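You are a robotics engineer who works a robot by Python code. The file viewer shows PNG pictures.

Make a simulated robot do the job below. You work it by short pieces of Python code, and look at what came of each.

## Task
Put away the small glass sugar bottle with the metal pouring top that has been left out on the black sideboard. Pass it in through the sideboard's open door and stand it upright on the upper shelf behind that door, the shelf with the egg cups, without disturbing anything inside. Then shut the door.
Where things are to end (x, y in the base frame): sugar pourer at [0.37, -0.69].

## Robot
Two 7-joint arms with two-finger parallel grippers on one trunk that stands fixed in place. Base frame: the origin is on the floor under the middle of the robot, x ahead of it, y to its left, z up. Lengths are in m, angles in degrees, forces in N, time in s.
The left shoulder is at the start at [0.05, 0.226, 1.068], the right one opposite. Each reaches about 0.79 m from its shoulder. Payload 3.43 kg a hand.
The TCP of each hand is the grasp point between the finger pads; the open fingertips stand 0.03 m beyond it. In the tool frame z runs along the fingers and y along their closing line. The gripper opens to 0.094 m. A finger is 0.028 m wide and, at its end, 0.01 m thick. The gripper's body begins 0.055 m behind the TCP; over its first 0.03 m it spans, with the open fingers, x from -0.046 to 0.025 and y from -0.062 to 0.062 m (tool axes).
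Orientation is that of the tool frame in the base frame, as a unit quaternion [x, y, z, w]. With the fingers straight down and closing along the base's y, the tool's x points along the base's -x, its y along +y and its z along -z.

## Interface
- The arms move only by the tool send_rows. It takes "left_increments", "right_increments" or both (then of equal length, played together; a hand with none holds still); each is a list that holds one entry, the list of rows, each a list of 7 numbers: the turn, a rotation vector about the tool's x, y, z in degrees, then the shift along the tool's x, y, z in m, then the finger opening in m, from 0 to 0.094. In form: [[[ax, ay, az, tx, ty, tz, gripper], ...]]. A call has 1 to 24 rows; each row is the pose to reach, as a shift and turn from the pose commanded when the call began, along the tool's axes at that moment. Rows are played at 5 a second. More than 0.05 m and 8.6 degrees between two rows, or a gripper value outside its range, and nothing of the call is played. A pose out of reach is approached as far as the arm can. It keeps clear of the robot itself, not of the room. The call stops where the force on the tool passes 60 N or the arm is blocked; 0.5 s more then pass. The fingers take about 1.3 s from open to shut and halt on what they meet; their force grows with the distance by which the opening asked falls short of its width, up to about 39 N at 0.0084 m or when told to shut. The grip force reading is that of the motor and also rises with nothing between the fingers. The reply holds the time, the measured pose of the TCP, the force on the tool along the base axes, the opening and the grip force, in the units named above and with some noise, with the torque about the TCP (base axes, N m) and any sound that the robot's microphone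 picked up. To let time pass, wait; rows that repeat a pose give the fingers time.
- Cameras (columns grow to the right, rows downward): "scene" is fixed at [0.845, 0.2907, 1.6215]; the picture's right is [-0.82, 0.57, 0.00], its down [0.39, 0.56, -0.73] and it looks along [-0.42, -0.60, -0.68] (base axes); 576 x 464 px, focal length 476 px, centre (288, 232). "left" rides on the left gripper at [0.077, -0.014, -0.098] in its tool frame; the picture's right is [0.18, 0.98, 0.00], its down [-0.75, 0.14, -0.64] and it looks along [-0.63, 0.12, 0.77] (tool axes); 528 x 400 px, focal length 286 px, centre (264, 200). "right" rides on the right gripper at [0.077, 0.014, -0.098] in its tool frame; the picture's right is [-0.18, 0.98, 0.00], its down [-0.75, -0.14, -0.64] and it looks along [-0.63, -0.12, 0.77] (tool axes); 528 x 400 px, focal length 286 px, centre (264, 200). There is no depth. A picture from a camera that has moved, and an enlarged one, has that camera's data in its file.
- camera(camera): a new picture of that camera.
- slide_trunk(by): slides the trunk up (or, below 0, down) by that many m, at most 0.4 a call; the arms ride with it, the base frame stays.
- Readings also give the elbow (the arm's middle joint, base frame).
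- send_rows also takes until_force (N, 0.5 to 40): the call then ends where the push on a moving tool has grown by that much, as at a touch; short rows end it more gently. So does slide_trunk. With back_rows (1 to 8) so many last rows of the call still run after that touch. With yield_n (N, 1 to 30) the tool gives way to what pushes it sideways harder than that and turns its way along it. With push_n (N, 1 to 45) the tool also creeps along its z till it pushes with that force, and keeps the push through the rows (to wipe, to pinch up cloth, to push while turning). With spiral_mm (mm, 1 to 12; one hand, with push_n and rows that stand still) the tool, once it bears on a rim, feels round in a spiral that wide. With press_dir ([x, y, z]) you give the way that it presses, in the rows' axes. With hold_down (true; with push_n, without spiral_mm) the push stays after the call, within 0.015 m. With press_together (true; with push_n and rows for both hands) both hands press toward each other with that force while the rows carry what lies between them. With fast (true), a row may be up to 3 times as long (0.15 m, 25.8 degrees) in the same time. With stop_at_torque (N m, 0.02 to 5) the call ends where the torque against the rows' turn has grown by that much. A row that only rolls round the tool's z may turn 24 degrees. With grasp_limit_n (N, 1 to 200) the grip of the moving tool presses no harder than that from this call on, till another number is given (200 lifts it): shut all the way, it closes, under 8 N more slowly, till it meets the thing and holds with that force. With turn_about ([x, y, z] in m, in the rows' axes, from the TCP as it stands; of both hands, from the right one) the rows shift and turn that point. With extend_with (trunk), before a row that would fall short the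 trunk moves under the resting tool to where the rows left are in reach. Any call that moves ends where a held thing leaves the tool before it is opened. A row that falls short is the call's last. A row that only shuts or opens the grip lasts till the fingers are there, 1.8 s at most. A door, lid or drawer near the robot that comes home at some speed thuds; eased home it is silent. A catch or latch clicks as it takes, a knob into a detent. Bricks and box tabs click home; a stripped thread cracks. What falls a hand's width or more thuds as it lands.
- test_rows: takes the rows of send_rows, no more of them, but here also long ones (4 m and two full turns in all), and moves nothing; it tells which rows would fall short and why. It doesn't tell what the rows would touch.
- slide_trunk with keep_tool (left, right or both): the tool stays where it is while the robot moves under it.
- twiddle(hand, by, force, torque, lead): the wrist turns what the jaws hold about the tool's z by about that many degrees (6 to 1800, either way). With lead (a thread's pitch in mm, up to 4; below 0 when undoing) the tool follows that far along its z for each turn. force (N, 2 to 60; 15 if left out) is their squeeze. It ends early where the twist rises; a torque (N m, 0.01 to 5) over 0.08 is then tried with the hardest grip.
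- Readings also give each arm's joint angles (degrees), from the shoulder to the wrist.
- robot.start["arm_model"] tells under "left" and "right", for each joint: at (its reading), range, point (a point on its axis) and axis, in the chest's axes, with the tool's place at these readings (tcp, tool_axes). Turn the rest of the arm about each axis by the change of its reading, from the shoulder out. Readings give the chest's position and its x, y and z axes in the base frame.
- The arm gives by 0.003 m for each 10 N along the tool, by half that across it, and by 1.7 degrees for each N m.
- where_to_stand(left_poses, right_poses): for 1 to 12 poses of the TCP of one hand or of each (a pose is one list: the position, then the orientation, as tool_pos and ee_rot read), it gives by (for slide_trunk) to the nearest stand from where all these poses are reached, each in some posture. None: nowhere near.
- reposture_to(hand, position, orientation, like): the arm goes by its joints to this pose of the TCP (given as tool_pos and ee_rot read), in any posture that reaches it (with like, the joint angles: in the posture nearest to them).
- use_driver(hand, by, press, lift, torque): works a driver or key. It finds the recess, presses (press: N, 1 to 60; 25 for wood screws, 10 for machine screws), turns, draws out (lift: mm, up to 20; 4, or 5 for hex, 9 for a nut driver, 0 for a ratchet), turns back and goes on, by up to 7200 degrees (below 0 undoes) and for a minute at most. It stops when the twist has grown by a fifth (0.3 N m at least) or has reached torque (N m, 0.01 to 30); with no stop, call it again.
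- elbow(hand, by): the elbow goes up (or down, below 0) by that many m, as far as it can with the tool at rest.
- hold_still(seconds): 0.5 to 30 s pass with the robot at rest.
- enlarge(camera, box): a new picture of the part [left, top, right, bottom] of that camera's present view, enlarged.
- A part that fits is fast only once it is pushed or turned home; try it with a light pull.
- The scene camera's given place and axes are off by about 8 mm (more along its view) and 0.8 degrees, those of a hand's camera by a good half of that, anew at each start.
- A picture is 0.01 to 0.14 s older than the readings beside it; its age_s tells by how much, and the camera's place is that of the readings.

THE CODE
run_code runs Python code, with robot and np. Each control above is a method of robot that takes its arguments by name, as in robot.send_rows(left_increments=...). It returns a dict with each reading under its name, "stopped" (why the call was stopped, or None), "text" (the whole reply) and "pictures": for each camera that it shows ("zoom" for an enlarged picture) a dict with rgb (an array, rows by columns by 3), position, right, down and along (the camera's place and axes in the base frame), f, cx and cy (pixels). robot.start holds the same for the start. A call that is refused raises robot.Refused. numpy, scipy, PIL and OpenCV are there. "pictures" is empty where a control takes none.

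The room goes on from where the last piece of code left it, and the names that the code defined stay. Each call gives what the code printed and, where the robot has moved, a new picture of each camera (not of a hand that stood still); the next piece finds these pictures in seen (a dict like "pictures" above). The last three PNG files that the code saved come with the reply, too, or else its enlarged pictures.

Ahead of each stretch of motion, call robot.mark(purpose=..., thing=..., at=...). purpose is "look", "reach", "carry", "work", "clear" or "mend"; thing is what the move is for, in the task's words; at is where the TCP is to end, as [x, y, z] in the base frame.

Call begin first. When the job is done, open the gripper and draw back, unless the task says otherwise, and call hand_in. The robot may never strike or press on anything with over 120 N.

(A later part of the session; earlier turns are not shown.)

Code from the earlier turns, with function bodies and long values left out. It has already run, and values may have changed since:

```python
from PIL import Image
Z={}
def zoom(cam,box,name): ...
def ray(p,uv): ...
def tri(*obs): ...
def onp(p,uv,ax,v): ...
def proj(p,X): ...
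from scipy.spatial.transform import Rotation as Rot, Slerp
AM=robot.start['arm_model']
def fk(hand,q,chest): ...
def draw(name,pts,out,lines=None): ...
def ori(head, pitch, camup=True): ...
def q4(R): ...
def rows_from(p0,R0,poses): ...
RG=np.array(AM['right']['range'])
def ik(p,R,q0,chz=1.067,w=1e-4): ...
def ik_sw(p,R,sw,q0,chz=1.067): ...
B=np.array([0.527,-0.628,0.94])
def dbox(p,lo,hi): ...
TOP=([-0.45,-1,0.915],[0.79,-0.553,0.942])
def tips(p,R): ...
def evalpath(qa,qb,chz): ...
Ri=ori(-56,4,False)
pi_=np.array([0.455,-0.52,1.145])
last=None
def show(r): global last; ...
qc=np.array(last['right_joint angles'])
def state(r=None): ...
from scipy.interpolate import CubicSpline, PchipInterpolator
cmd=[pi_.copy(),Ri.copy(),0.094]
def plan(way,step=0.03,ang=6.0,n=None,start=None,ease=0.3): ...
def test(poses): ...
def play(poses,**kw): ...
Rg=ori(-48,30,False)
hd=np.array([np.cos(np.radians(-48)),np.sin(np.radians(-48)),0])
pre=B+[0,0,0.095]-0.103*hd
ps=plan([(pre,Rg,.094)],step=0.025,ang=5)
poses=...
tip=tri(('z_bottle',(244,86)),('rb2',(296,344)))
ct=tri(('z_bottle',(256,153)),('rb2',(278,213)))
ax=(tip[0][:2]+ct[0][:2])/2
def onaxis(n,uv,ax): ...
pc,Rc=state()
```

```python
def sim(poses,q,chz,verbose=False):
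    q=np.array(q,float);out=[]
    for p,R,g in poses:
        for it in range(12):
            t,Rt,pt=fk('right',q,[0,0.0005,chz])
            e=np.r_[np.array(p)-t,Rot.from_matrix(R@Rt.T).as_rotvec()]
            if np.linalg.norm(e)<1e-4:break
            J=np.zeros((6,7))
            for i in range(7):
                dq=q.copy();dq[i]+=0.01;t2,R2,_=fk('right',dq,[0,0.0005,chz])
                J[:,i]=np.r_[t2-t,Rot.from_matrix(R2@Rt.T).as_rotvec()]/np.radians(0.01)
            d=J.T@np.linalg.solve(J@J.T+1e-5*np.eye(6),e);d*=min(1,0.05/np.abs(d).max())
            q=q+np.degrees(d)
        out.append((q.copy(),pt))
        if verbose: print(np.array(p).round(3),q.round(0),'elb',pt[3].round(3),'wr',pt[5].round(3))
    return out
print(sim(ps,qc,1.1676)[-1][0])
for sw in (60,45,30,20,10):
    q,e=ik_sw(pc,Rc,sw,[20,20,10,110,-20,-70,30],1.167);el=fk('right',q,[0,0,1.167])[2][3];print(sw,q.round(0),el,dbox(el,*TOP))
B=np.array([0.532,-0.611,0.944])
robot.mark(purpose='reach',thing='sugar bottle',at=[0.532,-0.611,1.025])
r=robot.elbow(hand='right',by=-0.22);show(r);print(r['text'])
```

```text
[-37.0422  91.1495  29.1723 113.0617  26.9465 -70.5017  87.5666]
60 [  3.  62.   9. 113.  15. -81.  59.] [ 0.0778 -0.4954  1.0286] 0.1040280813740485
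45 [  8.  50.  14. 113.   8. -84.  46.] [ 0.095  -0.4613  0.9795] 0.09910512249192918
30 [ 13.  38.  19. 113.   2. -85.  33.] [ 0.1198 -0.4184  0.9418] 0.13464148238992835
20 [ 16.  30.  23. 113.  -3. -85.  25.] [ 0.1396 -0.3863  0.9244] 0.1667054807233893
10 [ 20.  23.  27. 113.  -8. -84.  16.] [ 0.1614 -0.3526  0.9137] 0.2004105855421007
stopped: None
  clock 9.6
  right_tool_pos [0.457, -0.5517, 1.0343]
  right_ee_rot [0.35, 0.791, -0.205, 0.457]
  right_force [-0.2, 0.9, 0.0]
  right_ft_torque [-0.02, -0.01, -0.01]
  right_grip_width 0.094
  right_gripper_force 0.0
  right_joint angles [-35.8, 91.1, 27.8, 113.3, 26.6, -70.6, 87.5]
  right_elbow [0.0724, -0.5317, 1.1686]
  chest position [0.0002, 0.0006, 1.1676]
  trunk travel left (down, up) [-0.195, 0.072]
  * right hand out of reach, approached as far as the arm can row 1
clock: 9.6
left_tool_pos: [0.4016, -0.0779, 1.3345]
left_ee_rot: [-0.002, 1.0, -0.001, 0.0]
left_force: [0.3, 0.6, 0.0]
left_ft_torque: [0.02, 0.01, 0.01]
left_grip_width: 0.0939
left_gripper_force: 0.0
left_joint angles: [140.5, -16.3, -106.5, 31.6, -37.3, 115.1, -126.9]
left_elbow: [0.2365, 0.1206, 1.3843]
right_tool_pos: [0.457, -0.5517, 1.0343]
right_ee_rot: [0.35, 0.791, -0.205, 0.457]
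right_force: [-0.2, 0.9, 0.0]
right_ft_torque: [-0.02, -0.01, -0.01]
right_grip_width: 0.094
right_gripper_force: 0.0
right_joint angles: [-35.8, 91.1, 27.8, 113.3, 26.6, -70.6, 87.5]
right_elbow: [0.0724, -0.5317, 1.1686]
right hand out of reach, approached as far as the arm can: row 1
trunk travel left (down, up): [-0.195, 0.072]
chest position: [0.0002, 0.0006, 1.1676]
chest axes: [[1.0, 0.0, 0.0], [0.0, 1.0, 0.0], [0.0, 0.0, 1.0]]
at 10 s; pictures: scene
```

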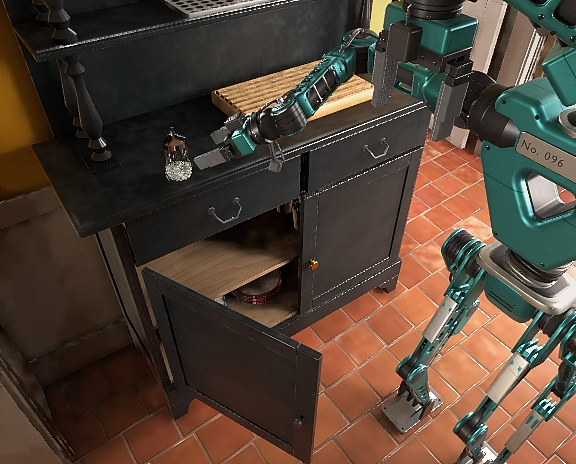

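```python
m=AM['right'];PT=np.array(m['point']);AX=np.array(m['axis']);AX/=np.linalg.norm(AX,axis=1)[:,None];AT=np.array(m['at']);TA=np.array(m['tool_axes']).T
def rod(a,t):
    K=np.array([[0,-a[2],a[1]],[a[2],0,-a[0]],[-a[1],a[0],0]]);return np.eye(3)+np.sin(t)*K+(1-np.cos(t))*K@K
def fkj(q,chz):
    R=np.eye(3);t=np.array([0,0.0005,chz]);pts=[];axs=[]
    for i in range(7):
        pts.append(R@PT[i]+t);axs.append(R@AX[i]);Ri=rod(AX[i],np.radians(q[i]-AT[i]))
        t=R@(PT[i]-Ri@PT[i])+t;R=R@Ri
    p=R@np.array(m['tcp'])+t;pts=np.array(pts);axs=np.array(axs)
    return p,R@TA,pts,np.r_[np.cross(axs,p-pts).T,axs.T]
def sim(poses,q,chz,verbose=False):
    q=np.array(q,float);out=[]
    for p,R,g in poses:
        for it in range(25):
            t,Rt,pt,J=fkj(q,chz)
            e=np.r_[np.array(p)-t,Rot.from_matrix(R@Rt.T).as_rotvec()]
            if np.linalg.norm(e)<3e-4:break
            d=J.T@np.linalg.solve(J@J.T+1e-5*np.eye(6),e);d*=min(1,0.05/np.abs(d).max())
            q=q+np.degrees(d)
        out.append((q.copy(),pt))
        if verbose: print(np.array(p).round(3),q.round(0),'elb',pt[3].round(3),'wr',pt[5].round(3),'clr %.3f'%dbox(pt[3],*TOP),'LIM' if ((q<RG[:,0]+2)|(q>RG[:,1]-2)).any() else '')
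    return out
G=B+[0,0,0.081]
qn=np.array(last['right_joint angles'])
qg=sim(plan([(G,Rg,.094)]),qn,1.1676)[-1][0];print(qg)
for way in ([([0.50,-0.58,1.055],-48),([0.38,-0.47,1.045],-48),([0.32,-0.44,0.96],-50),([0.30,-0.45,0.76],-55)],
            [([0.50,-0.58,1.055],-46),([0.40,-0.47,1.045],-38),([0.35,-0.44,0.96],-35),([0.33,-0.45,0.76],-40)],
            [([0.50,-0.58,1.055],-50),([0.36,-0.48,1.045],-62),([0.28,-0.46,0.96],-70),([0.28,-0.46,0.76],-70)]):
    print()
    ps_=plan([(p,ori(h,30,False),0) for p,h in way],start=[G,Rg,0],step=0.045)
    sim(ps_,qg,1.1676,True)
```

```text
[-49.5991 110.292   27.6585  87.8605  36.0217 -50.1292  95.4437]

[ 0.524 -0.603  1.035] [-46. 108.  27.  91.  36. -53.  93.] elb [ 0.137 -0.511  1.227] wr [ 0.414 -0.481  1.13 ] clr 0.288 
[ 0.512 -0.592  1.049] [-41. 105.  27.  96.  36. -58.  91.] elb [ 0.122 -0.516  1.223] wr [ 0.402 -0.469  1.144] clr 0.283 
[ 0.495 -0.575  1.055] [-37. 101.  27. 103.  34. -63.  89.] elb [ 0.105 -0.522  1.211] wr [ 0.385 -0.453  1.15 ] clr 0.271 
[ 0.47  -0.551  1.054] [-33.  95.  26. 111.  31. -70.  88.] elb [ 0.085 -0.527  1.189] wr [ 0.36  -0.429  1.149] clr 0.249 
[ 0.439 -0.52   1.052] [-30.  88.  27. 121.  27. -79.  86.] elb [ 0.065 -0.529  1.159] wr [ 0.329 -0.398  1.148] clr 0.218 
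[ 0.406 -0.49   1.049] [-31.  82.  29. 131.  24. -87.  85.] elb [ 0.049 -0.527  1.132] wr [ 0.296 -0.368  1.144] clr 0.191 
[ 0.378 -0.468  1.044] [-32.  77.  30. 138.  21. -92.  84.] elb [ 0.034 -0.524  1.11 ] wr [ 0.268 -0.346  1.139] clr 0.171 
[ 0.349 -0.452  1.02 ] [-36.  73.  28. 144.  14. -95.  87.] elb [ 0.016 -0.518  1.092] wr [ 0.241 -0.329  1.115] clr 0.154 LIM
[ 0.326 -0.441  0.978] [-41.  70.  20. 146.   3. -94.  93.] elb [ 0.    -0.513  1.083] wr [ 0.219 -0.316  1.073] clr 0.146 LIM
[ 0.316 -0.44   0.94 ] [-41.  70.  10. 143.  -5. -93.  99.] elb [-0.001 -0.512  1.08 ] wr [ 0.211 -0.313  1.035] clr 0.144 LIM
[ 0.31  -0.44   0.901] [-37.  68.  -2. 139. -12. -91. 103.] elb [-0.002 -0.507  1.065] wr [ 0.207 -0.311  0.996] clr 0.131 
[ 0.305 -0.441  0.861] [-33.  64. -11. 133. -18. -88. 105.] elb [-0.009 -0.496  1.04 ] wr [ 0.205 -0.311  0.956] clr 0.114 
[ 0.302 -0.443  0.827] [-30.  59. -16. 127. -23. -86. 106.] elb [-0.014 -0.484  1.02 ] wr [ 0.204 -0.311  0.922] clr 0.104 
[ 0.301 -0.446  0.798] [-28.  56. -19. 122. -26. -83. 108.] elb [-0.017 -0.473  1.004] wr [ 0.204 -0.312  0.893] clr 0.101 
[ 0.3   -0.448  0.776] [-27.  53. -21. 117. -28. -81. 109.] elb [-0.017 -0.465  0.992] wr [ 0.205 -0.314  0.871] clr 0.102 
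[ 0.3  -0.45  0.76] [-26.  52. -22. 114. -30. -79. 110.] elb [-0.017 -0.459  0.984] wr [ 0.206 -0.315  0.855] clr 0.103 

[ 0.524 -0.603  1.036] [-46. 108.  27.  92.  36. -53.  93.] elb [ 0.135 -0.512  1.226] wr [ 0.412 -0.482  1.131] clr 0.287 
[ 0.511 -0.591  1.05 ] [-40. 104.  27.  97.  35. -57.  89.] elb [ 0.116 -0.518  1.219] wr [ 0.398 -0.471  1.145] clr 0.279 
[ 0.493 -0.572  1.055] [-35.  98.  26. 104.  33. -62.  86.] elb [ 0.095 -0.524  1.201] wr [ 0.377 -0.455  1.15 ] clr 0.261 
[ 0.468 -0.544  1.054] [-31.  90.  27. 113.  30. -68.  81.] elb [ 0.071 -0.529  1.168] wr [ 0.348 -0.43   1.149] clr 0.228 
[ 0.437 -0.507  1.051] [-30.  82.  30. 124.  26. -75.  77.] elb [ 0.048 -0.527  1.13 ] wr [ 0.313 -0.399  1.146] clr 0.190 
[ 0.408 -0.477  1.047] [-32.  75.  33. 133.  23. -80.  74.] elb [ 0.028 -0.521  1.1  ] wr [ 0.28  -0.374  1.142] clr 0.162 
[ 0.383 -0.458  1.032] [-35.  69.  34. 139.  19. -81.  72.] elb [ 0.005 -0.512  1.076] wr [ 0.252 -0.359  1.127] clr 0.140 
[ 0.36  -0.444  0.991] [-41.  62.  29. 143.   9. -77.  73.] elb [-0.025 -0.498  1.055] wr [ 0.226 -0.347  1.086] clr 0.126 LIM
[ 0.348 -0.44   0.948] [-44.  58.  23. 141.  -1. -72.  76.] elb [-0.045 -0.487  1.044] wr [ 0.213 -0.345  1.043] clr 0.122 
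[ 0.341 -0.44   0.908] [-43.  55.  14. 137. -10. -68.  80.] elb [-0.052 -0.477  1.031] wr [ 0.209 -0.343  1.003] clr 0.117 
[ 0.336 -0.441  0.866] [-41.  51.   7. 131. -18. -65.  84.] elb [-0.058 -0.464  1.013] wr [ 0.205 -0.341  0.961] clr 0.114 
[ 0.332 -0.443  0.83 ] [-38.  48.   1. 125. -24. -62.  86.] elb [-0.061 -0.451  0.996] wr [ 0.203 -0.341  0.925] clr 0.115 
[ 0.331 -0.446  0.799] [-36.  45.  -2. 120. -29. -59.  89.] elb [-0.061 -0.439  0.982] wr [ 0.203 -0.342  0.894] clr 0.121 
[ 0.33  -0.448  0.776] [-34.  43.  -4. 115. -32. -56.  91.] elb [-0.06  -0.43   0.971] wr [ 0.203 -0.343  0.871] clr 0.126 
[ 0.33 -0.45  0.76] [-33.  41.  -5. 112. -34. -55.  92.] elb [-0.058 -0.424  0.964] wr [ 0.204 -0.344  0.855] clr 0.131 

[ 0.524 -0.603  1.036] [-46. 109.  27.  91.  36. -54.  94.] elb [ 0.139 -0.51   1.228] wr [ 0.415 -0.479  1.131] clr 0.289 
[ 0.512 -0.59   1.05 ] [-42. 106.  27.  96.  36. -59.  92.] elb [ 0.125 -0.515  1.225] wr [ 0.404 -0.466  1.145] clr 0.286 
[ 0.493 -0.574  1.055] [-38. 103.  27. 103.  35. -65.  92.] elb [ 0.111 -0.519  1.217] wr [ 0.389 -0.447  1.15 ] clr 0.277 
[ 0.466 -0.551  1.054] [-35.  99.  26. 111.  32. -74.  94.] elb [ 0.097 -0.524  1.204] wr [ 0.368 -0.419  1.149] clr 0.264 
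[ 0.431 -0.523  1.052] [-33.  95.  26. 121.  30. -85.  96.] elb [ 0.083 -0.527  1.186] wr [ 0.339 -0.386  1.147] clr 0.245 
[ 0.393 -0.496  1.049] [-32.  91.  26. 130.  28. -96.  99.] elb [ 0.072 -0.529  1.168] wr [ 0.308 -0.355  1.144] clr 0.228 
[ 0.358 -0.479  1.045] [ -32.   87.   26.  137.   26. -104.  101.] elb [ 0.061 -0.529  1.151] wr [ 0.281 -0.334  1.14 ] clr 0.210 
[ 0.32  -0.469  1.023] [ -35.   81.   25.  143.   19. -110.  102.] elb [ 0.041 -0.526  1.123] wr [ 0.251 -0.32   1.118] clr 0.183 LIM
[ 0.288 -0.462  0.985] [ -40.   78.   19.  146.   11. -112.  109.] elb [ 0.026 -0.523  1.111] wr [ 0.226 -0.309  1.08 ] clr 0.171 LIM
[ 0.28  -0.46   0.947] [ -31.   83.   -2.  143.   10. -111.  122.] elb [ 0.047 -0.527  1.125] wr [ 0.224 -0.305  1.042] clr 0.185 LIM
[ 0.28  -0.46   0.908] [ -23.   75.  -15.  138.   -0. -109.  118.] elb [ 0.035 -0.517  1.082] wr [ 0.224 -0.305  1.003] clr 0.145 
[ 0.28  -0.46   0.868] [ -21.   69.  -22.  132.   -8. -106.  118.] elb [ 0.026 -0.505  1.051] wr [ 0.224 -0.305  0.963] clr 0.119 
[ 0.28  -0.46   0.831] [ -19.   64.  -26.  126.  -13. -102.  118.] elb [ 0.021 -0.494  1.028] wr [ 0.224 -0.305  0.926] clr 0.104 
[ 0.28  -0.46   0.801] [-18.  60. -29. 120. -16. -99. 119.] elb [ 0.018 -0.483  1.009] wr [ 0.224 -0.305  0.896] clr 0.097 
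[ 0.28  -0.46   0.777] [-17.  57. -31. 116. -19. -96. 120.] elb [ 0.017 -0.475  0.996] wr [ 0.224 -0.305  0.872] clr 0.095 
[ 0.28 -0.46  0.76] [-16.  55. -33. 112. -20. -95. 120.] elb [ 0.017 -0.468  0.987] wr [ 0.224 -0.305  0.855] clr 0.096
at 10 s; pictures: none, as the robot has not moved
```

```python
Rg=ori(-43,30,False);hd=np.array([np.cos(np.radians(-43)),np.sin(np.radians(-43)),0])
pc,Rc=state();print(pc-cmd[0])
ps=plan([(G-0.066*hd+[0,0,0.005],ori(-45,30,False),.094),(G,Rg,.094)],step=0.018,ang=3);print(len(ps),test(ps))
sim(ps,qn,1.1676,True)
r=play(ps)
```

```text
[-0.0011 -0.0002 -0.0007]
7 every row is in reach
[ 0.465 -0.555  1.034] [-36.  93.  27. 111.  27. -68.  88.] elb [ 0.078 -0.528  1.176] wr [ 0.353 -0.434  1.129] clr 0.235 
[ 0.477 -0.561  1.031] [-38.  95.  27. 108.  28. -64.  89.] elb [ 0.086 -0.527  1.185] wr [ 0.362 -0.443  1.126] clr 0.244 
[ 0.491 -0.571  1.029] [-39.  98.  26. 104.  30. -59.  90.] elb [ 0.097 -0.525  1.196] wr [ 0.374 -0.455  1.124] clr 0.256 
[ 0.505 -0.582  1.027] [-42. 101.  26.  99.  31. -55.  91.] elb [ 0.11  -0.521  1.207] wr [ 0.387 -0.468  1.122] clr 0.267 
[ 0.518 -0.594  1.026] [-44. 104.  27.  95.  33. -51.  91.] elb [ 0.122 -0.517  1.215] wr [ 0.398 -0.481  1.121] clr 0.275 
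[ 0.527 -0.605  1.025] [-46. 106.  27.  91.  34. -47.  91.] elb [ 0.131 -0.514  1.22 ] wr [ 0.407 -0.492  1.12 ] clr 0.281 
[ 0.532 -0.611  1.025] [-47. 107.  27.  89.  35. -45.  91.] elb [ 0.135 -0.512  1.222] wr [ 0.412 -0.499  1.12 ] clr 0.283 
stopped: None
  clock 11.5
  right_tool_pos [0.5325, -0.6111, 1.025]
  right_ee_rot [0.319, 0.805, -0.185, 0.465]
  right_force [-0.1, -0.7, -0.8]
  right_ft_torque [-0.03, -0.01, -0.05]
  right_grip_width 0.094
  right_gripper_force 0.1
  right_joint angles [-47.4, 108.1, 26.3, 88.2, 35.1, -45.3, 91.6]
  right_elbow [0.1396, -0.5134, 1.2247]
  chest position [0.0001, 0.0006, 1.1676]
  trunk travel left (down, up) [-0.195, 0.072]
  * right joints allow a turn about the tool's z of [90.0, -330.0]
  err [ 0.0005 -0.0001  0.    ] 0.29
at 11 s; pictures: scene, right
```

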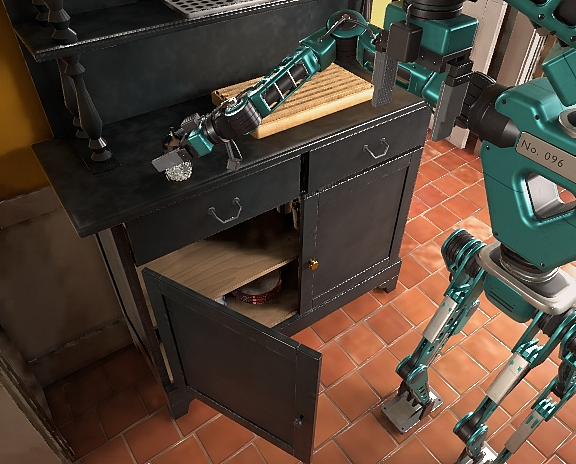

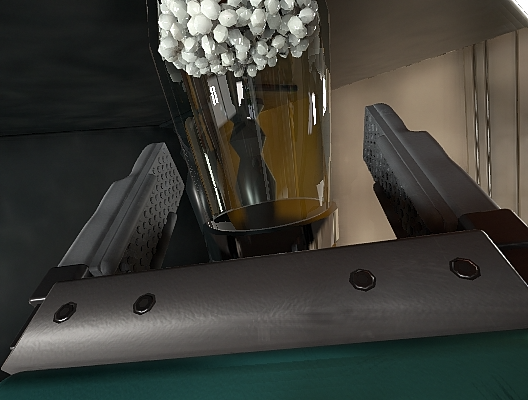

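```python
Z['R3']=seen['right']
def circ(n,uvL,uvR,rad):
    o,a=ray(Z[n],uvL);o,b=ray(Z[n],uvR)
    a2=a[:2]/np.linalg.norm(a[:2]);b2=b[:2]/np.linalg.norm(b[:2]);h=np.arccos(a2@b2)/2;mid=(a2+b2)/np.linalg.norm(a2+b2)
    D=rad/np.sin(h);T=D*np.cos(h)
    return o[:2]+mid*D,o[2]+a[2]/np.linalg.norm(a[:2])*T,o[2]+b[2]/np.linalg.norm(b[:2])*T
for rad in (0.028,0.0285,0.029):
    print(rad,circ('rb2',(152,180),(389,145),rad),circ('R3',(203,227),(336,204),rad))
pc,Rc=state()
print(proj('R3',pc),proj('R3',pc+Rc@[0,-.047,0]),proj('R3',pc+Rc@[0,.047,0]))
zoom('scene',[140,95,260,195],'sg')
```

```text
0.028 (array([ 0.5312, -0.6075]), np.float64(1.0330774331463377), np.float64(1.0332596401141705)) (array([ 0.5301, -0.607 ]), np.float64(1.033582642936614), np.float64(1.0329527346171854))
0.0285 (array([ 0.5338, -0.6103]), np.float64(1.0333556015953795), np.float64(1.0335410622590664)) (array([ 0.5315, -0.6086]), np.float64(1.034043047274768), np.float64(1.0334018905924922))
0.029 (array([ 0.5364, -0.6131]), np.float64(1.0336337700444211), np.float64(1.0338224844039623)) (array([ 0.5329, -0.6102]), np.float64(1.0345034516129217), np.float64(1.033851046567799))
[263.5838 191.9865] [162.5085 206.9272] [374.0983 175.6505]
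sg {'position': array([0.845 , 0.2907, 1.6215]), 'right': array([-0.823,  0.568,  0.   ]), 'down': array([ 0.3868,  0.5605, -0.7323]), 'along': array([-0.4159, -0.6027, -0.681 ]), 'f': 2209.2, 'cx': 696.3, 'cy': 635.7, 'age_s': 0.027, 'rgb': (464, 576, 3)}
at 11 s; pictures: sg.png
```

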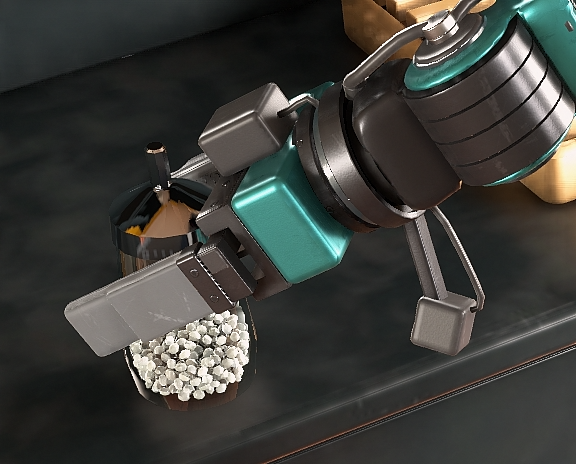

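```python
r=play([(cmd[0],cmd[1],0.0)],grasp_limit_n=24)
```

```text
stopped: None
  clock 13.2
  right_tool_pos [0.5327, -0.6112, 1.025]
  right_ee_rot [0.318, 0.805, -0.184, 0.465]
  right_force [1.1, 0.4, 0.3]
  right_ft_torque [0.01, 0.0, 0.01]
  right_grip_width 0.0576
  right_gripper_force 19.6
  right_joint angles [-47.4, 108.1, 26.3, 88.2, 35.1, -45.3, 91.7]
  right_elbow [0.1396, -0.5134, 1.2247]
  chest position [0.0002, 0.0006, 1.1676]
  trunk travel left (down, up) [-0.195, 0.072]
  * left_mean force [0.11, -0.06, -0.02]
  * right_mean force [0.13, -0.11, -0.1]
  * right joints allow a turn about the tool's z of [90.0, -330.0]
  err [ 0.0007 -0.0002  0.    ] 0.14
at 13 s; pictures: scene, right
```

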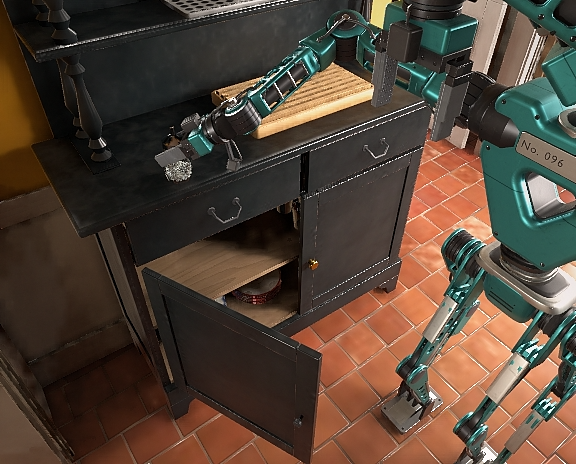

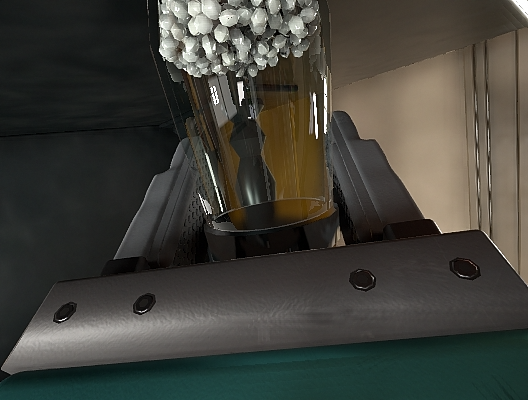

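```python
Z['R4']=seen['right']
qg=np.array(last['right_joint angles'])
way=[([0.528,-0.606,1.048],-43),([0.495,-0.57,1.06],-41),([0.415,-0.47,1.05],-34),([0.37,-0.45,0.96],-33),([0.335,-0.455,0.86],-40),([0.32,-0.465,0.765],-52)]
ps=plan([(p,ori(h,30,False),0) for p,h in way],step=0.03)
print(len(ps),test(ps))
o=sim(ps,qg,1.1676,True)
ps2=plan([([0.335,-0.56,0.57],ori(-60,30,False),0),([0.37,-0.69,0.56],ori(-62,30,False),0),([0.37,-0.69,0.52],ori(-62,30,False),0)],start=[ps[-1][0]-[0,0,.17],ps[-1][1],0])
print();o2=sim(ps2,o[-1][0],0.9976,True)
print(test(ps+[(p+[0,0,.17],R,g) for p,R,g in ps2]))
```

```text
22 every row is in reach
[ 0.531 -0.61   1.036] [-45. 107.  26.  89.  36. -46.  89.] elb [ 0.132 -0.513  1.225] wr [ 0.411 -0.498  1.131] clr 0.285 
[ 0.529 -0.607  1.047] [-42. 106.  26.  91.  38. -48.  87.] elb [ 0.126 -0.514  1.225] wr [ 0.408 -0.494  1.142] clr 0.286 
[ 0.522 -0.599  1.053] [-39. 104.  26.  94.  37. -50.  85.] elb [ 0.116 -0.518  1.221] wr [ 0.401 -0.488  1.148] clr 0.281 
[ 0.508 -0.584  1.058] [-35. 100.  25.  99.  36. -54.  82.] elb [ 0.099 -0.523  1.207] wr [ 0.385 -0.475  1.153] clr 0.267 
[ 0.492 -0.566  1.06 ] [-31.  95.  25. 105.  34. -59.  79.] elb [ 0.082 -0.527  1.186] wr [ 0.367 -0.459  1.155] clr 0.246 
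[ 0.474 -0.544  1.059] [-28.  89.  26. 112.  31. -65.  75.] elb [ 0.066 -0.529  1.161] wr [ 0.347 -0.439  1.154] clr 0.220 
[ 0.455 -0.516  1.058] [-27.  83.  28. 120.  29. -70.  73.] elb [ 0.053 -0.528  1.135] wr [ 0.325 -0.416  1.153] clr 0.195 
[ 0.436 -0.491  1.055] [-28.  79.  30. 126.  27. -74.  71.] elb [ 0.042 -0.525  1.115] wr [ 0.303 -0.394  1.15 ] clr 0.176 
[ 0.419 -0.473  1.051] [-30.  74.  32. 132.  26. -76.  69.] elb [ 0.029 -0.521  1.097] wr [ 0.284 -0.38   1.146] clr 0.158 
[ 0.404 -0.464  1.041] [-32.  70.  33. 135.  23. -77.  68.] elb [ 0.016 -0.515  1.081] wr [ 0.268 -0.372  1.136] clr 0.144 
[ 0.391 -0.456  1.015] [-35.  66.  31. 138.  17. -75.  69.] elb [-0.001 -0.507  1.065] wr [ 0.254 -0.365  1.11 ] clr 0.131 
[ 0.378 -0.451  0.982] [-38.  62.  27. 138.  10. -72.  71.] elb [-0.019 -0.498  1.051] wr [ 0.241 -0.361  1.077] clr 0.122 
[ 0.367 -0.45   0.952] [-41.  59.  23. 137.   3. -69.  73.] elb [-0.035 -0.488  1.041] wr [ 0.23  -0.359  1.047] clr 0.118 
[ 0.356 -0.451  0.925] [-41.  55.  18. 136.  -4. -67.  75.] elb [-0.046 -0.479  1.029] wr [ 0.222 -0.355  1.02 ] clr 0.114 
[ 0.345 -0.453  0.897] [-41.  52.  14. 134. -11. -66.  78.] elb [-0.055 -0.468  1.016] wr [ 0.215 -0.352  0.992] clr 0.113 
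[ 0.337 -0.454  0.868] [-40.  49.   9. 130. -16. -64.  80.] elb [-0.062 -0.456  1.003] wr [ 0.21  -0.35   0.963] clr 0.115 
[ 0.331 -0.456  0.843] [-38.  45.   5. 127. -21. -64.  83.] elb [-0.064 -0.443  0.988] wr [ 0.209 -0.346  0.938] clr 0.119 
[ 0.327 -0.458  0.821] [-36.  42.   2. 123. -25. -64.  85.] elb [-0.064 -0.431  0.974] wr [ 0.211 -0.342  0.916] clr 0.127 
[ 0.324 -0.46   0.802] [-34.  40.   0. 120. -28. -64.  86.] elb [-0.063 -0.42   0.963] wr [ 0.213 -0.339  0.897] clr 0.135 
[ 0.322 -0.462  0.787] [-32.  38.  -1. 117. -31. -64.  88.] elb [-0.061 -0.411  0.954] wr [ 0.215 -0.338  0.882] clr 0.142 
[ 0.321 -0.464  0.774] [-31.  36.  -2. 114. -32. -64.  89.] elb [-0.059 -0.404  0.947] wr [ 0.217 -0.336  0.869] clr 0.149 
[ 0.32  -0.465  0.765] [-30.  35.  -3. 112. -34. -64.  90.] elb [-0.057 -0.399  0.942] wr [ 0.219 -0.335  0.86 ] clr 0.154 

[ 0.321 -0.475  0.592] [-29.  35.  -2. 110. -33. -63.  90.] elb [-0.055 -0.401  0.772] wr [ 0.222 -0.344  0.687] clr 0.209 
[ 0.323 -0.491  0.586] [-28.  36.  -1. 108. -32. -62.  91.] elb [-0.05  -0.403  0.772] wr [ 0.227 -0.357  0.681] clr 0.208 
[ 0.326 -0.512  0.58 ] [-27.  37.  -0. 104. -31. -60.  92.] elb [-0.043 -0.406  0.771] wr [ 0.234 -0.376  0.675] clr 0.206 
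[ 0.331 -0.54   0.573] [-24.  37.   1.  99. -29. -58.  92.] elb [-0.032 -0.41   0.77 ] wr [ 0.245 -0.4    0.668] clr 0.204 
[ 0.337 -0.569  0.569] [-22.  39.   2.  93. -27. -56.  93.] elb [-0.02  -0.416  0.771] wr [ 0.255 -0.426  0.664] clr 0.199 
[ 0.345 -0.604  0.567] [-19.  41.   3.  87. -24. -51.  92.] elb [-0.005 -0.426  0.775] wr [ 0.264 -0.46   0.662] clr 0.189 
[ 0.356 -0.641  0.566] [-15.  43.   2.  79. -22. -46.  91.] elb [ 0.013 -0.435  0.78 ] wr [ 0.276 -0.497  0.661] clr 0.180 
[ 0.365 -0.672  0.564] [-10.  45.   1.  70. -20. -41.  90.] elb [ 0.033 -0.44   0.783] wr [ 0.286 -0.527  0.659] clr 0.174 
[ 0.37  -0.689  0.561] [ -6.  45.   0.  65. -20. -39.  90.] elb [ 0.046 -0.441  0.783] wr [ 0.292 -0.544  0.657] clr 0.173 
[ 0.37  -0.69   0.553] [ -5.  44.  -0.  62. -22. -37.  91.] elb [ 0.052 -0.437  0.779] wr [ 0.293 -0.545  0.648] clr 0.179 
[ 0.37  -0.69   0.533] [ -2.  42.  -1.  57. -27. -34.  93.] elb [ 0.063 -0.428  0.771] wr [ 0.293 -0.545  0.628] clr 0.191 
[ 0.37 -0.69  0.52] [  0.  40.  -1.  52. -31. -32.  96.] elb [ 0.072 -0.422  0.766] wr [ 0.293 -0.545  0.615] clr 0.199 
every row is in reach
at 13 s; pictures: scene
```

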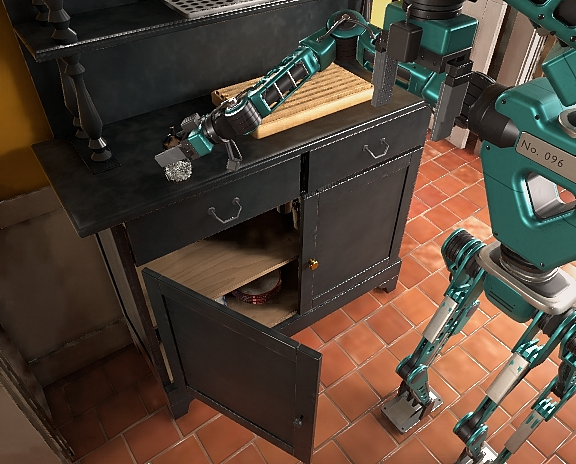

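```python
robot.mark(purpose='carry',thing='sugar bottle',at=[0.37,-0.69,0.53])
ps=plan([(p,ori(h,30,False),0) for p,h in way],n=24)
r=play(ps)
```

```text
stopped: None
  clock 18.4
  right_tool_pos [0.3194, -0.4652, 0.7647]
  right_ee_rot [0.379, 0.779, -0.219, 0.448]
  right_force [0.2, -0.3, -2.7]
  right_ft_torque [-0.02, 0.03, -0.03]
  right_grip_width 0.0576
  right_gripper_force 23.0
  right_joint angles [-29.8, 36.0, -3.7, 112.0, -33.3, -64.5, 90.9]
  right_elbow [-0.0554, -0.4041, 0.9455]
  chest position [0.0001, -0.0008, 1.1685]
  trunk travel left (down, up) [-0.195, 0.072]
  * right joints allow a turn about the tool's z of [110.0, -310.0]
  err [-0.0006 -0.0002 -0.0003] 0.18
at 18 s; pictures: scene, right
```

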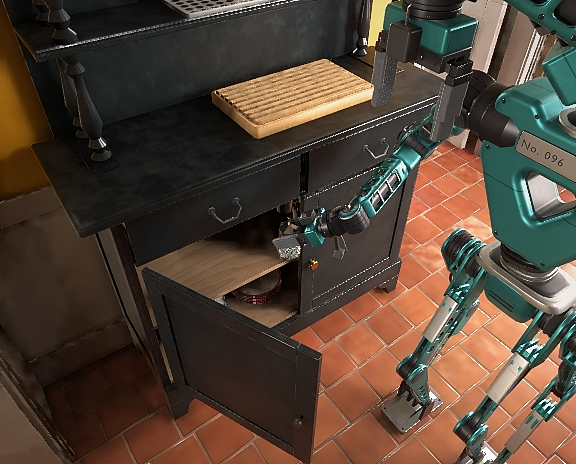

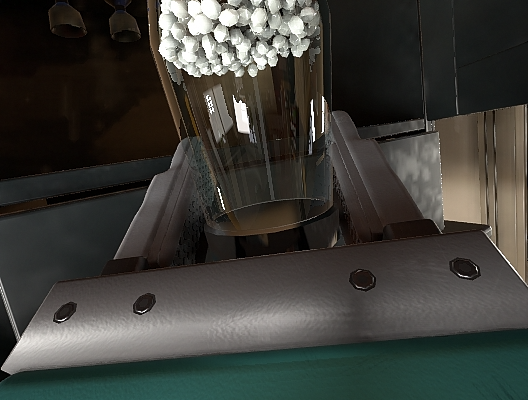

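```python
Z['R5']=seen['right'];Z['S5']=seen['scene']
p=robot.enlarge(camera='right',box=[20,0,170,110])['pictures']['zoom'];Z['R5cups']=p
p=robot.enlarge(camera='right',box=[0,130,180,240])['pictures']['zoom'];Z['R5rail']=p
p=robot.enlarge(camera='right',box=[340,60,528,200])['pictures']['zoom'];Z['R5hinge']=p
Image.fromarray(p['rgb']).save('R5hinge.png')
r=robot.slide_trunk(by=-0.17);show(r)
cmd[0]=cmd[0]+[0,0,-0.17];print(state()[0]-cmd[0])
```

```text
stopped: None
  clock 21.0
  right_tool_pos [0.3194, -0.4652, 0.5953]
  right_ee_rot [0.379, 0.78, -0.219, 0.448]
  right_force [0.1, 0.3, -1.8]
  right_ft_torque [0.01, -0.05, -0.01]
  right_grip_width 0.0576
  right_gripper_force 23.3
  right_joint angles [-29.8, 36.5, -4.0, 112.1, -33.1, -64.8, 91.2]
  right_elbow [-0.0528, -0.4076, 0.7763]
  chest position [0.0005, -0.0005, 0.997]
  trunk travel left (down, up) [-0.025, 0.242]
[-0.0006 -0.0002  0.0003]
at 21 s; pictures: scene, right, left, R5hinge.png
```

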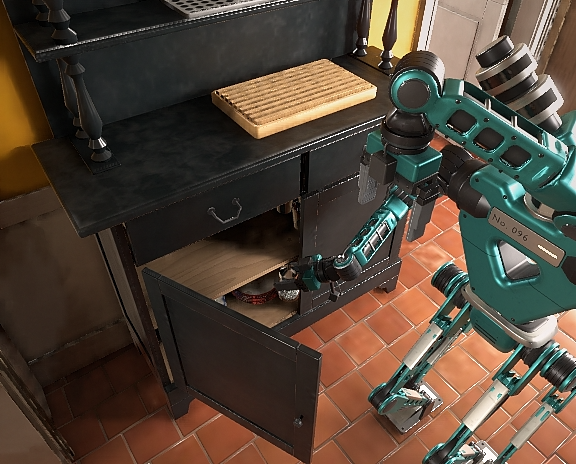

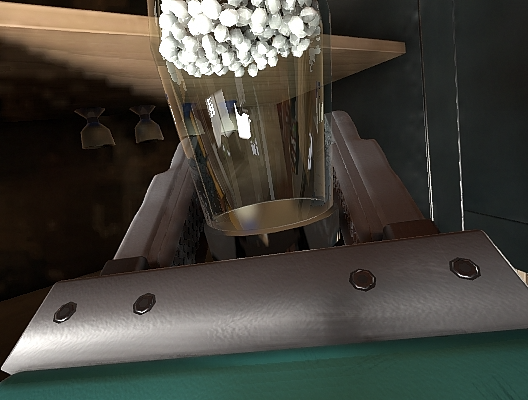

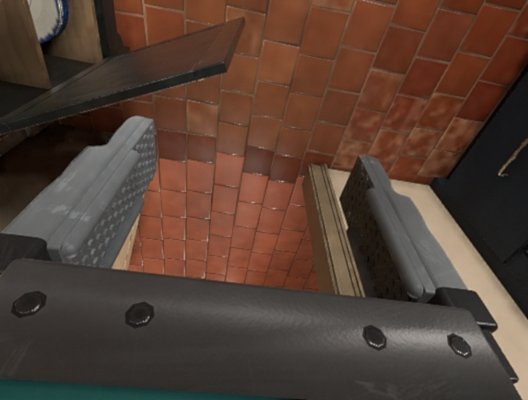

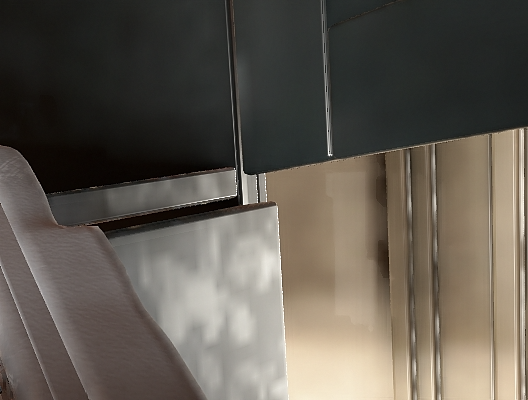

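```python
Z['R6']=seen['right'];Z['S6']=seen['scene'];Z['L6']=seen['left']
def bright(name,g=0.5):
    Image.fromarray((255*(Z[name]['rgb']/255.)**g).astype(np.uint8)).save(name+'.png')
zoom('right',[0,0,220,180],'R6a');bright('R6a')
zoom('right',[160,50,340,190],'R6b');bright('R6b')
zoom('right',[310,10,450,120],'R6c');bright('R6c')
print('cup1',tri(('R5',(69,31)),('R6',(98,144))),'cup2',tri(('R5',(126,36)),('R6',(150,138))))
print('shelf corner',tri(('R6',(405,53)),('r2',(104,276))),tri(('R6',(405,53)),('l1',(128,163))))
for z in (0.44,0.45,0.46,0.47,0.48):
    print(z,onp('R6',(5,35),2,z),onp('R6',(140,41),2,z),onp('R6',(405,53),2,z),'cup',onp('R6',(90,112),2,z),onp('R6',(142,109),2,z),'scene',onp('z_inside',(225,296),2,z)[1],'r',onp('r1',(250,0),2,z)[1])
print('rail',onp('R5',(0,180),1,-0.59),onp('R5',(165,155),1,-0.59))
```

```text
R6a {'position': array([ 0.2543, -0.3577,  0.5784]), 'right': array([0.832 , 0.5323, 0.1568]), 'down': array([-0.2179,  0.0534,  0.9746]), 'along': array([ 0.5103, -0.8449,  0.1604]), 'f': 635.7, 'cx': 586.7, 'cy': 444.4, 'age_s': 0.014, 'rgb': (400, 528, 3)}
R6b {'position': array([ 0.2543, -0.3577,  0.5784]), 'right': array([0.832 , 0.5323, 0.1568]), 'down': array([-0.2179,  0.0534,  0.9746]), 'along': array([ 0.5103, -0.8449,  0.1604]), 'f': 817.3, 'cx': 304.0, 'cy': 428.6, 'age_s': 0.014, 'rgb': (400, 528, 3)}
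R6c {'position': array([ 0.2543, -0.3577,  0.5784]), 'right': array([0.832 , 0.5323, 0.1568]), 'down': array([-0.2179,  0.0534,  0.9746]), 'along': array([ 0.5103, -0.8449,  0.1604]), 'f': 1040.2, 'cx': -157.8, 'cy': 690.9, 'age_s': 0.014, 'rgb': (400, 528, 3)}
cup1 (array([ 0.2864, -0.8945,  0.5224]), array([0.0002, 0.0002])) cup2 (array([ 0.3685, -0.9022,  0.5207]), array([0.0009, 0.0009]))
shelf corner (array([ 0.6789, -0.6142,  0.4697]), array([0.0049, 0.0049])) (array([ 0.7034, -0.6237,  0.4641]), array([0.0006, 0.0006]))
0.44 [ 0.2245 -0.7033  0.44  ] [ 0.3377 -0.6982  0.44  ] [ 0.7974 -0.6786  0.44  ] cup [ 0.2963 -1.0564  0.44  ] [ 0.3981 -1.0539  0.44  ] scene -0.6388266119159187 r -0.6269125676683565
0.45 [ 0.2266 -0.6784  0.45  ] [ 0.3317 -0.6736  0.45  ] [ 0.7581 -0.6554  0.45  ] cup [ 0.2933 -1.0059  0.45  ] [ 0.3877 -1.0036  0.45  ] scene -0.6309592686072778 r -0.6233751943564287
0.46 [ 0.2288 -0.6534  0.46  ] [ 0.3257 -0.649   0.46  ] [ 0.7189 -0.6322  0.46  ] cup [ 0.2903 -0.9554  0.46  ] [ 0.3773 -0.9533  0.46  ] scene -0.6230919252986369 r -0.6198378210445011
0.47 [ 0.2309 -0.6284  0.47  ] [ 0.3196 -0.6244  0.47  ] [ 0.6797 -0.609   0.47  ] cup [ 0.2872 -0.905   0.47  ] [ 0.3669 -0.903   0.47  ] scene -0.6152245819899962 r -0.6163004477325734
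0.48 [ 0.2331 -0.6034  0.48  ] [ 0.3136 -0.5998  0.48  ] [ 0.6404 -0.5859  0.48  ] cup [ 0.2842 -0.8545  0.48  ] [ 0.3565 -0.8527  0.48  ] scene -0.6073572386813553 r -0.6127630744206456
rail [ 0.2124 -0.59    0.7396] [ 0.3121 -0.59    0.7382]
at 21 s; pictures: R6a.png, R6b.png, R6c.png
```

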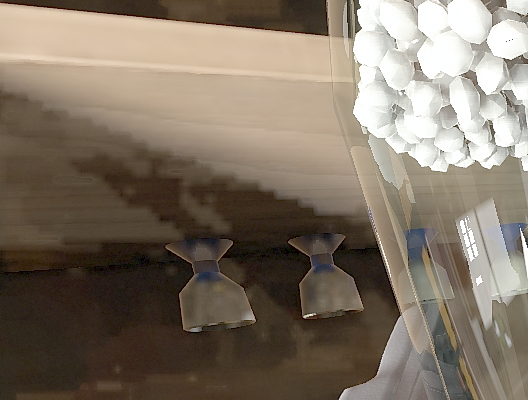

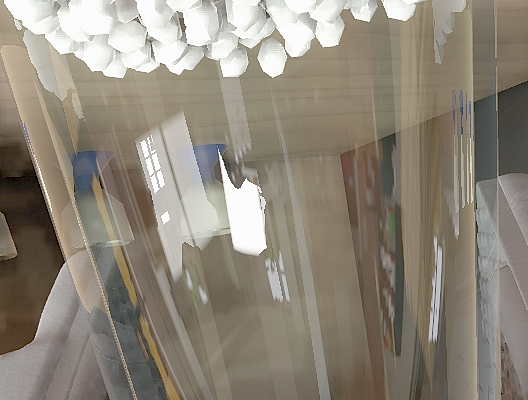

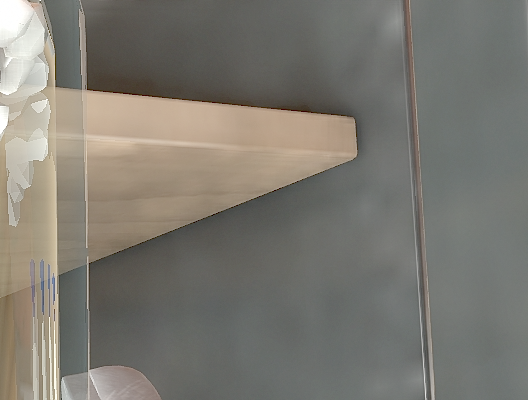

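```python
robot.mark(purpose='carry',thing='sugar bottle',at=[0.37,-0.69,0.554])
Rp=ori(-61,30,False)
ps=plan([([0.340,-0.57,0.585],ori(-58,30,False),0),([0.361,-0.655,0.578],ori(-60.5,30,False),0),([0.3705,-0.691,0.571],Rp,0)],step=0.024)
print(len(ps),test(ps))
r=play(ps+[ps[-1]])
```

```text
13 every row is in reach
stopped: None
  clock 24.0
  right_tool_pos [0.371, -0.6913, 0.5718]
  right_ee_rot [0.441, 0.745, -0.255, 0.431]
  right_force [-0.9, 0.2, -1.9]
  right_ft_torque [0.0, -0.03, -0.02]
  right_grip_width 0.0576
  right_gripper_force 23.3
  right_joint angles [-7.7, 47.2, 0.2, 67.2, -17.7, -39.1, 89.5]
  right_elbow [0.0422, -0.4488, 0.7918]
  chest position [-0.0001, -0.0015, 0.9967]
  trunk travel left (down, up) [-0.025, 0.242]
  * right joints allow a turn about the tool's z of [310.0, -310.0]
  err [ 0.0005 -0.0003  0.0008] 0.26
at 24 s; pictures: scene, right
```

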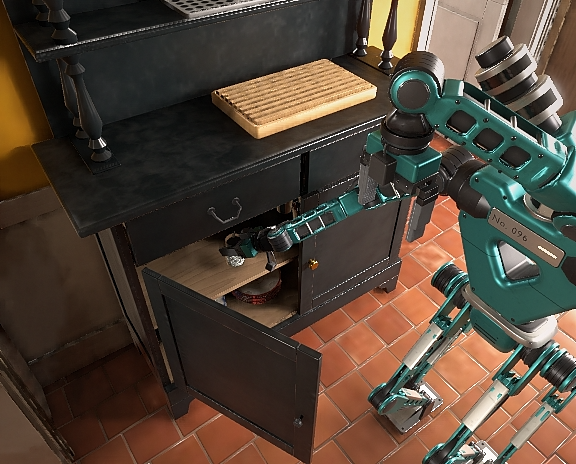

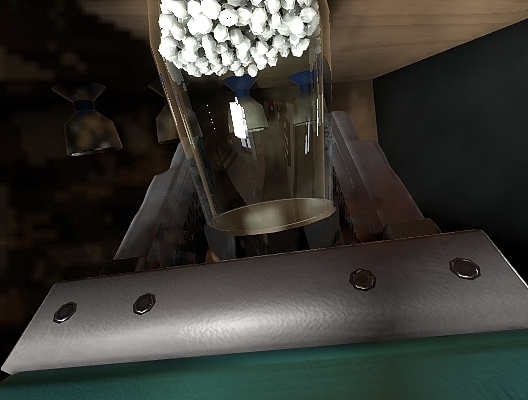

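```python
Z['R7']=seen['right']
print('cup1 base',tri(('R6a',(199,245)),('R7',(78,87))))
ps=[(cmd[0]+[0,0,-0.002*i],Rp,0) for i in range(1,18)]
r=play(ps,until_force=3.0);print(r['text'][:200])
```

```text
cup1 base (array([ 0.2868, -0.8977,  0.4686]), array([0.0002, 0.0002]))
stopped: stopped in row 12 (right hand): the force on the tool changed by as much as was asked; the commanded pose now lies on the row's line, as far along as the tool got
  clock 27.0
  right_tool_pos [0.3699, -0.6886, 0.5505]
  right_ee_rot [0.441, 0.745, -0.255, 0.431]
  right_force [-0.4, -0.2, -0.8]
  right_ft_torque [-0.01, 0.08, -0.03]
  right_grip_width 0.0576
  right_gripper_force 23.0
  right_joint angles [-5.0, 44.4, -0.4, 62.2, -22.2, -36.2, 91.2]
  right_elbow [0.0494, -0.4387, 0.7783]
  chest position [-0.0002, -0.0013, 0.9966]
  trunk travel left (down, up) [-0.025, 0.242]
  * right joints allow a turn about the tool's z of [310.0, -320.0]
  * stopped in row 12 (right hand) the force on the tool changed by as much as was asked; the commanded pose now lies on the row's line, as far along as the tool got
clock: 27.0
left_tool_pos: [0.4017, -0.0781, 1.1656]
left_ee_rot: [-0.002, 1.0, -0.001, 0.0]
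left_force: [-0.3, 0.2, -0.1]
left_ft_torque: [0.03, -0.01, 0.03]
left_grip_width: 0.0939
left_gripper_forc
at 27 s; pictures: scene, right
```

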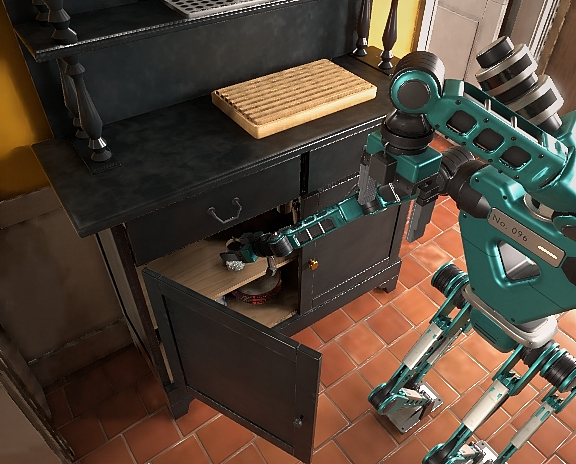

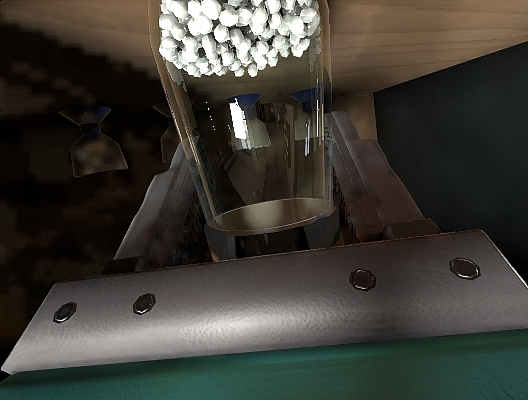

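```python
robot.mark(purpose='clear',thing='sugar bottle',at=[0.315,-0.54,0.585])
r=play([(cmd[0],cmd[1],0.09)])
assert r['right_grip_width']>0.085
hp=np.array([np.cos(np.radians(-61)),np.sin(np.radians(-61)),0])
ps=plan([(cmd[0]-0.04*hp+[0,0,.003],Rp,.09),(cmd[0]-0.085*hp+[0,0,.01],Rp,.09),([0.315,-0.54,0.585],ori(-64,38,False),.09)],step=0.026,ang=4)
print(len(ps),test(ps))
r=play(ps)
```

```text
stopped: None
  clock 27.9
  right_tool_pos [0.37, -0.6887, 0.5505]
  right_ee_rot [0.441, 0.745, -0.255, 0.431]
  right_force [-1.0, 0.1, 1.0]
  right_ft_torque [0.05, 0.0, 0.0]
  right_grip_width 0.0898
  right_gripper_force 0.1
  right_joint angles [-5.0, 44.4, -0.4, 62.2, -22.2, -36.2, 91.2]
  right_elbow [0.0494, -0.4387, 0.7783]
  chest position [-0.0002, -0.0013, 0.9967]
  trunk travel left (down, up) [-0.025, 0.242]
  * left_mean force [0.19, 0.05, -0.22]
  * right_mean force [0.02, -0.2, 0.0]
  * right joints allow a turn about the tool's z of [310.0, -320.0]
  err [ 0.0001 -0.0001  0.    ] 0.0
9 every row is in reach
stopped: None
  clock 30.2
  right_tool_pos [0.3149, -0.5401, 0.5869]
  right_ee_rot [0.474, 0.764, -0.232, 0.372]
  right_force [-0.1, -0.6, -0.5]
  right_ft_torque [-0.01, 0.02, 0.03]
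  right_grip_width 0.0898
  right_gripper_force 0.0
  right_joint angles [-26.4, 40.3, 4.8, 104.3, -14.6, -66.4, 87.2]
  right_elbow [-0.0358, -0.4222, 0.7821]
  chest position [-0.0002, -0.0013, 0.9967]
  trunk travel left (down, up) [-0.025, 0.242]
  * right joints allow a turn about the tool's z of [120.0, -300.0]
  err [-0.0001 -0.0001  0.0019] 0.33
at 30 s; pictures: scene, right
```

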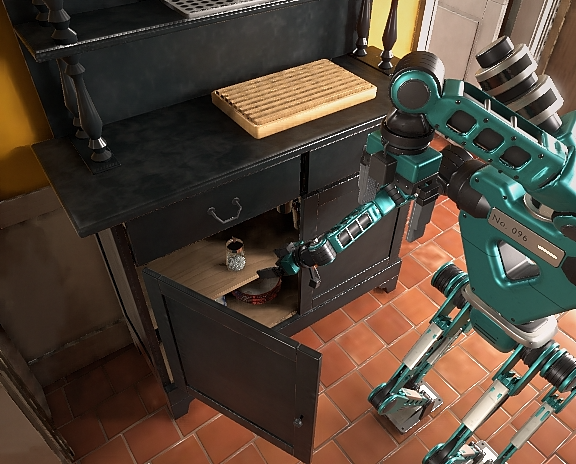

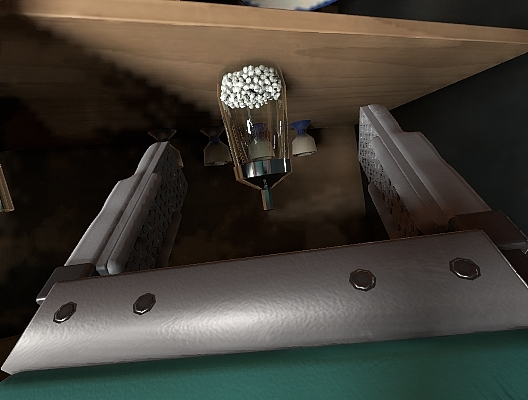

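```python
Z['R8']=seen['right'];Z['S8']=seen['scene']
zoom('scene',[195,220,285,290],'sb')
zoom('right',[160,50,360,220],'rb')
zoom('left',[0,0,270,160],'l2')
```

```text
sb {'position': array([0.845 , 0.2907, 1.6215]), 'right': array([-0.823,  0.568,  0.   ]), 'down': array([ 0.3868,  0.5605, -0.7323]), 'along': array([-0.4159, -0.6027, -0.681 ]), 'f': 3047.2, 'cx': 595.2, 'cy': 84.8, 'age_s': 0.016, 'rgb': (464, 576, 3)}
rb {'position': array([ 0.2733, -0.4222,  0.5874]), 'right': array([0.9309, 0.3359, 0.1433]), 'down': array([-0.1432, -0.0255,  0.9893]), 'along': array([ 0.3359, -0.9415,  0.0244]), 'f': 673.1, 'cx': 273.4, 'cy': 352.9, 'age_s': 0.025, 'rgb': (400, 528, 3)}
l2 {'position': array([ 0.3254, -0.0925,  1.2632]), 'right': array([-0.1867,  0.9824, -0.0037]), 'down': array([0.7503, 0.145 , 0.6449]), 'along': array([ 0.6341,  0.1177, -0.7643]), 'f': 559.4, 'cx': 516.3, 'cy': 391.1, 'age_s': 0.037, 'rgb': (400, 528, 3)}
at 30 s; pictures: sb.png, rb.png, l2.png
```

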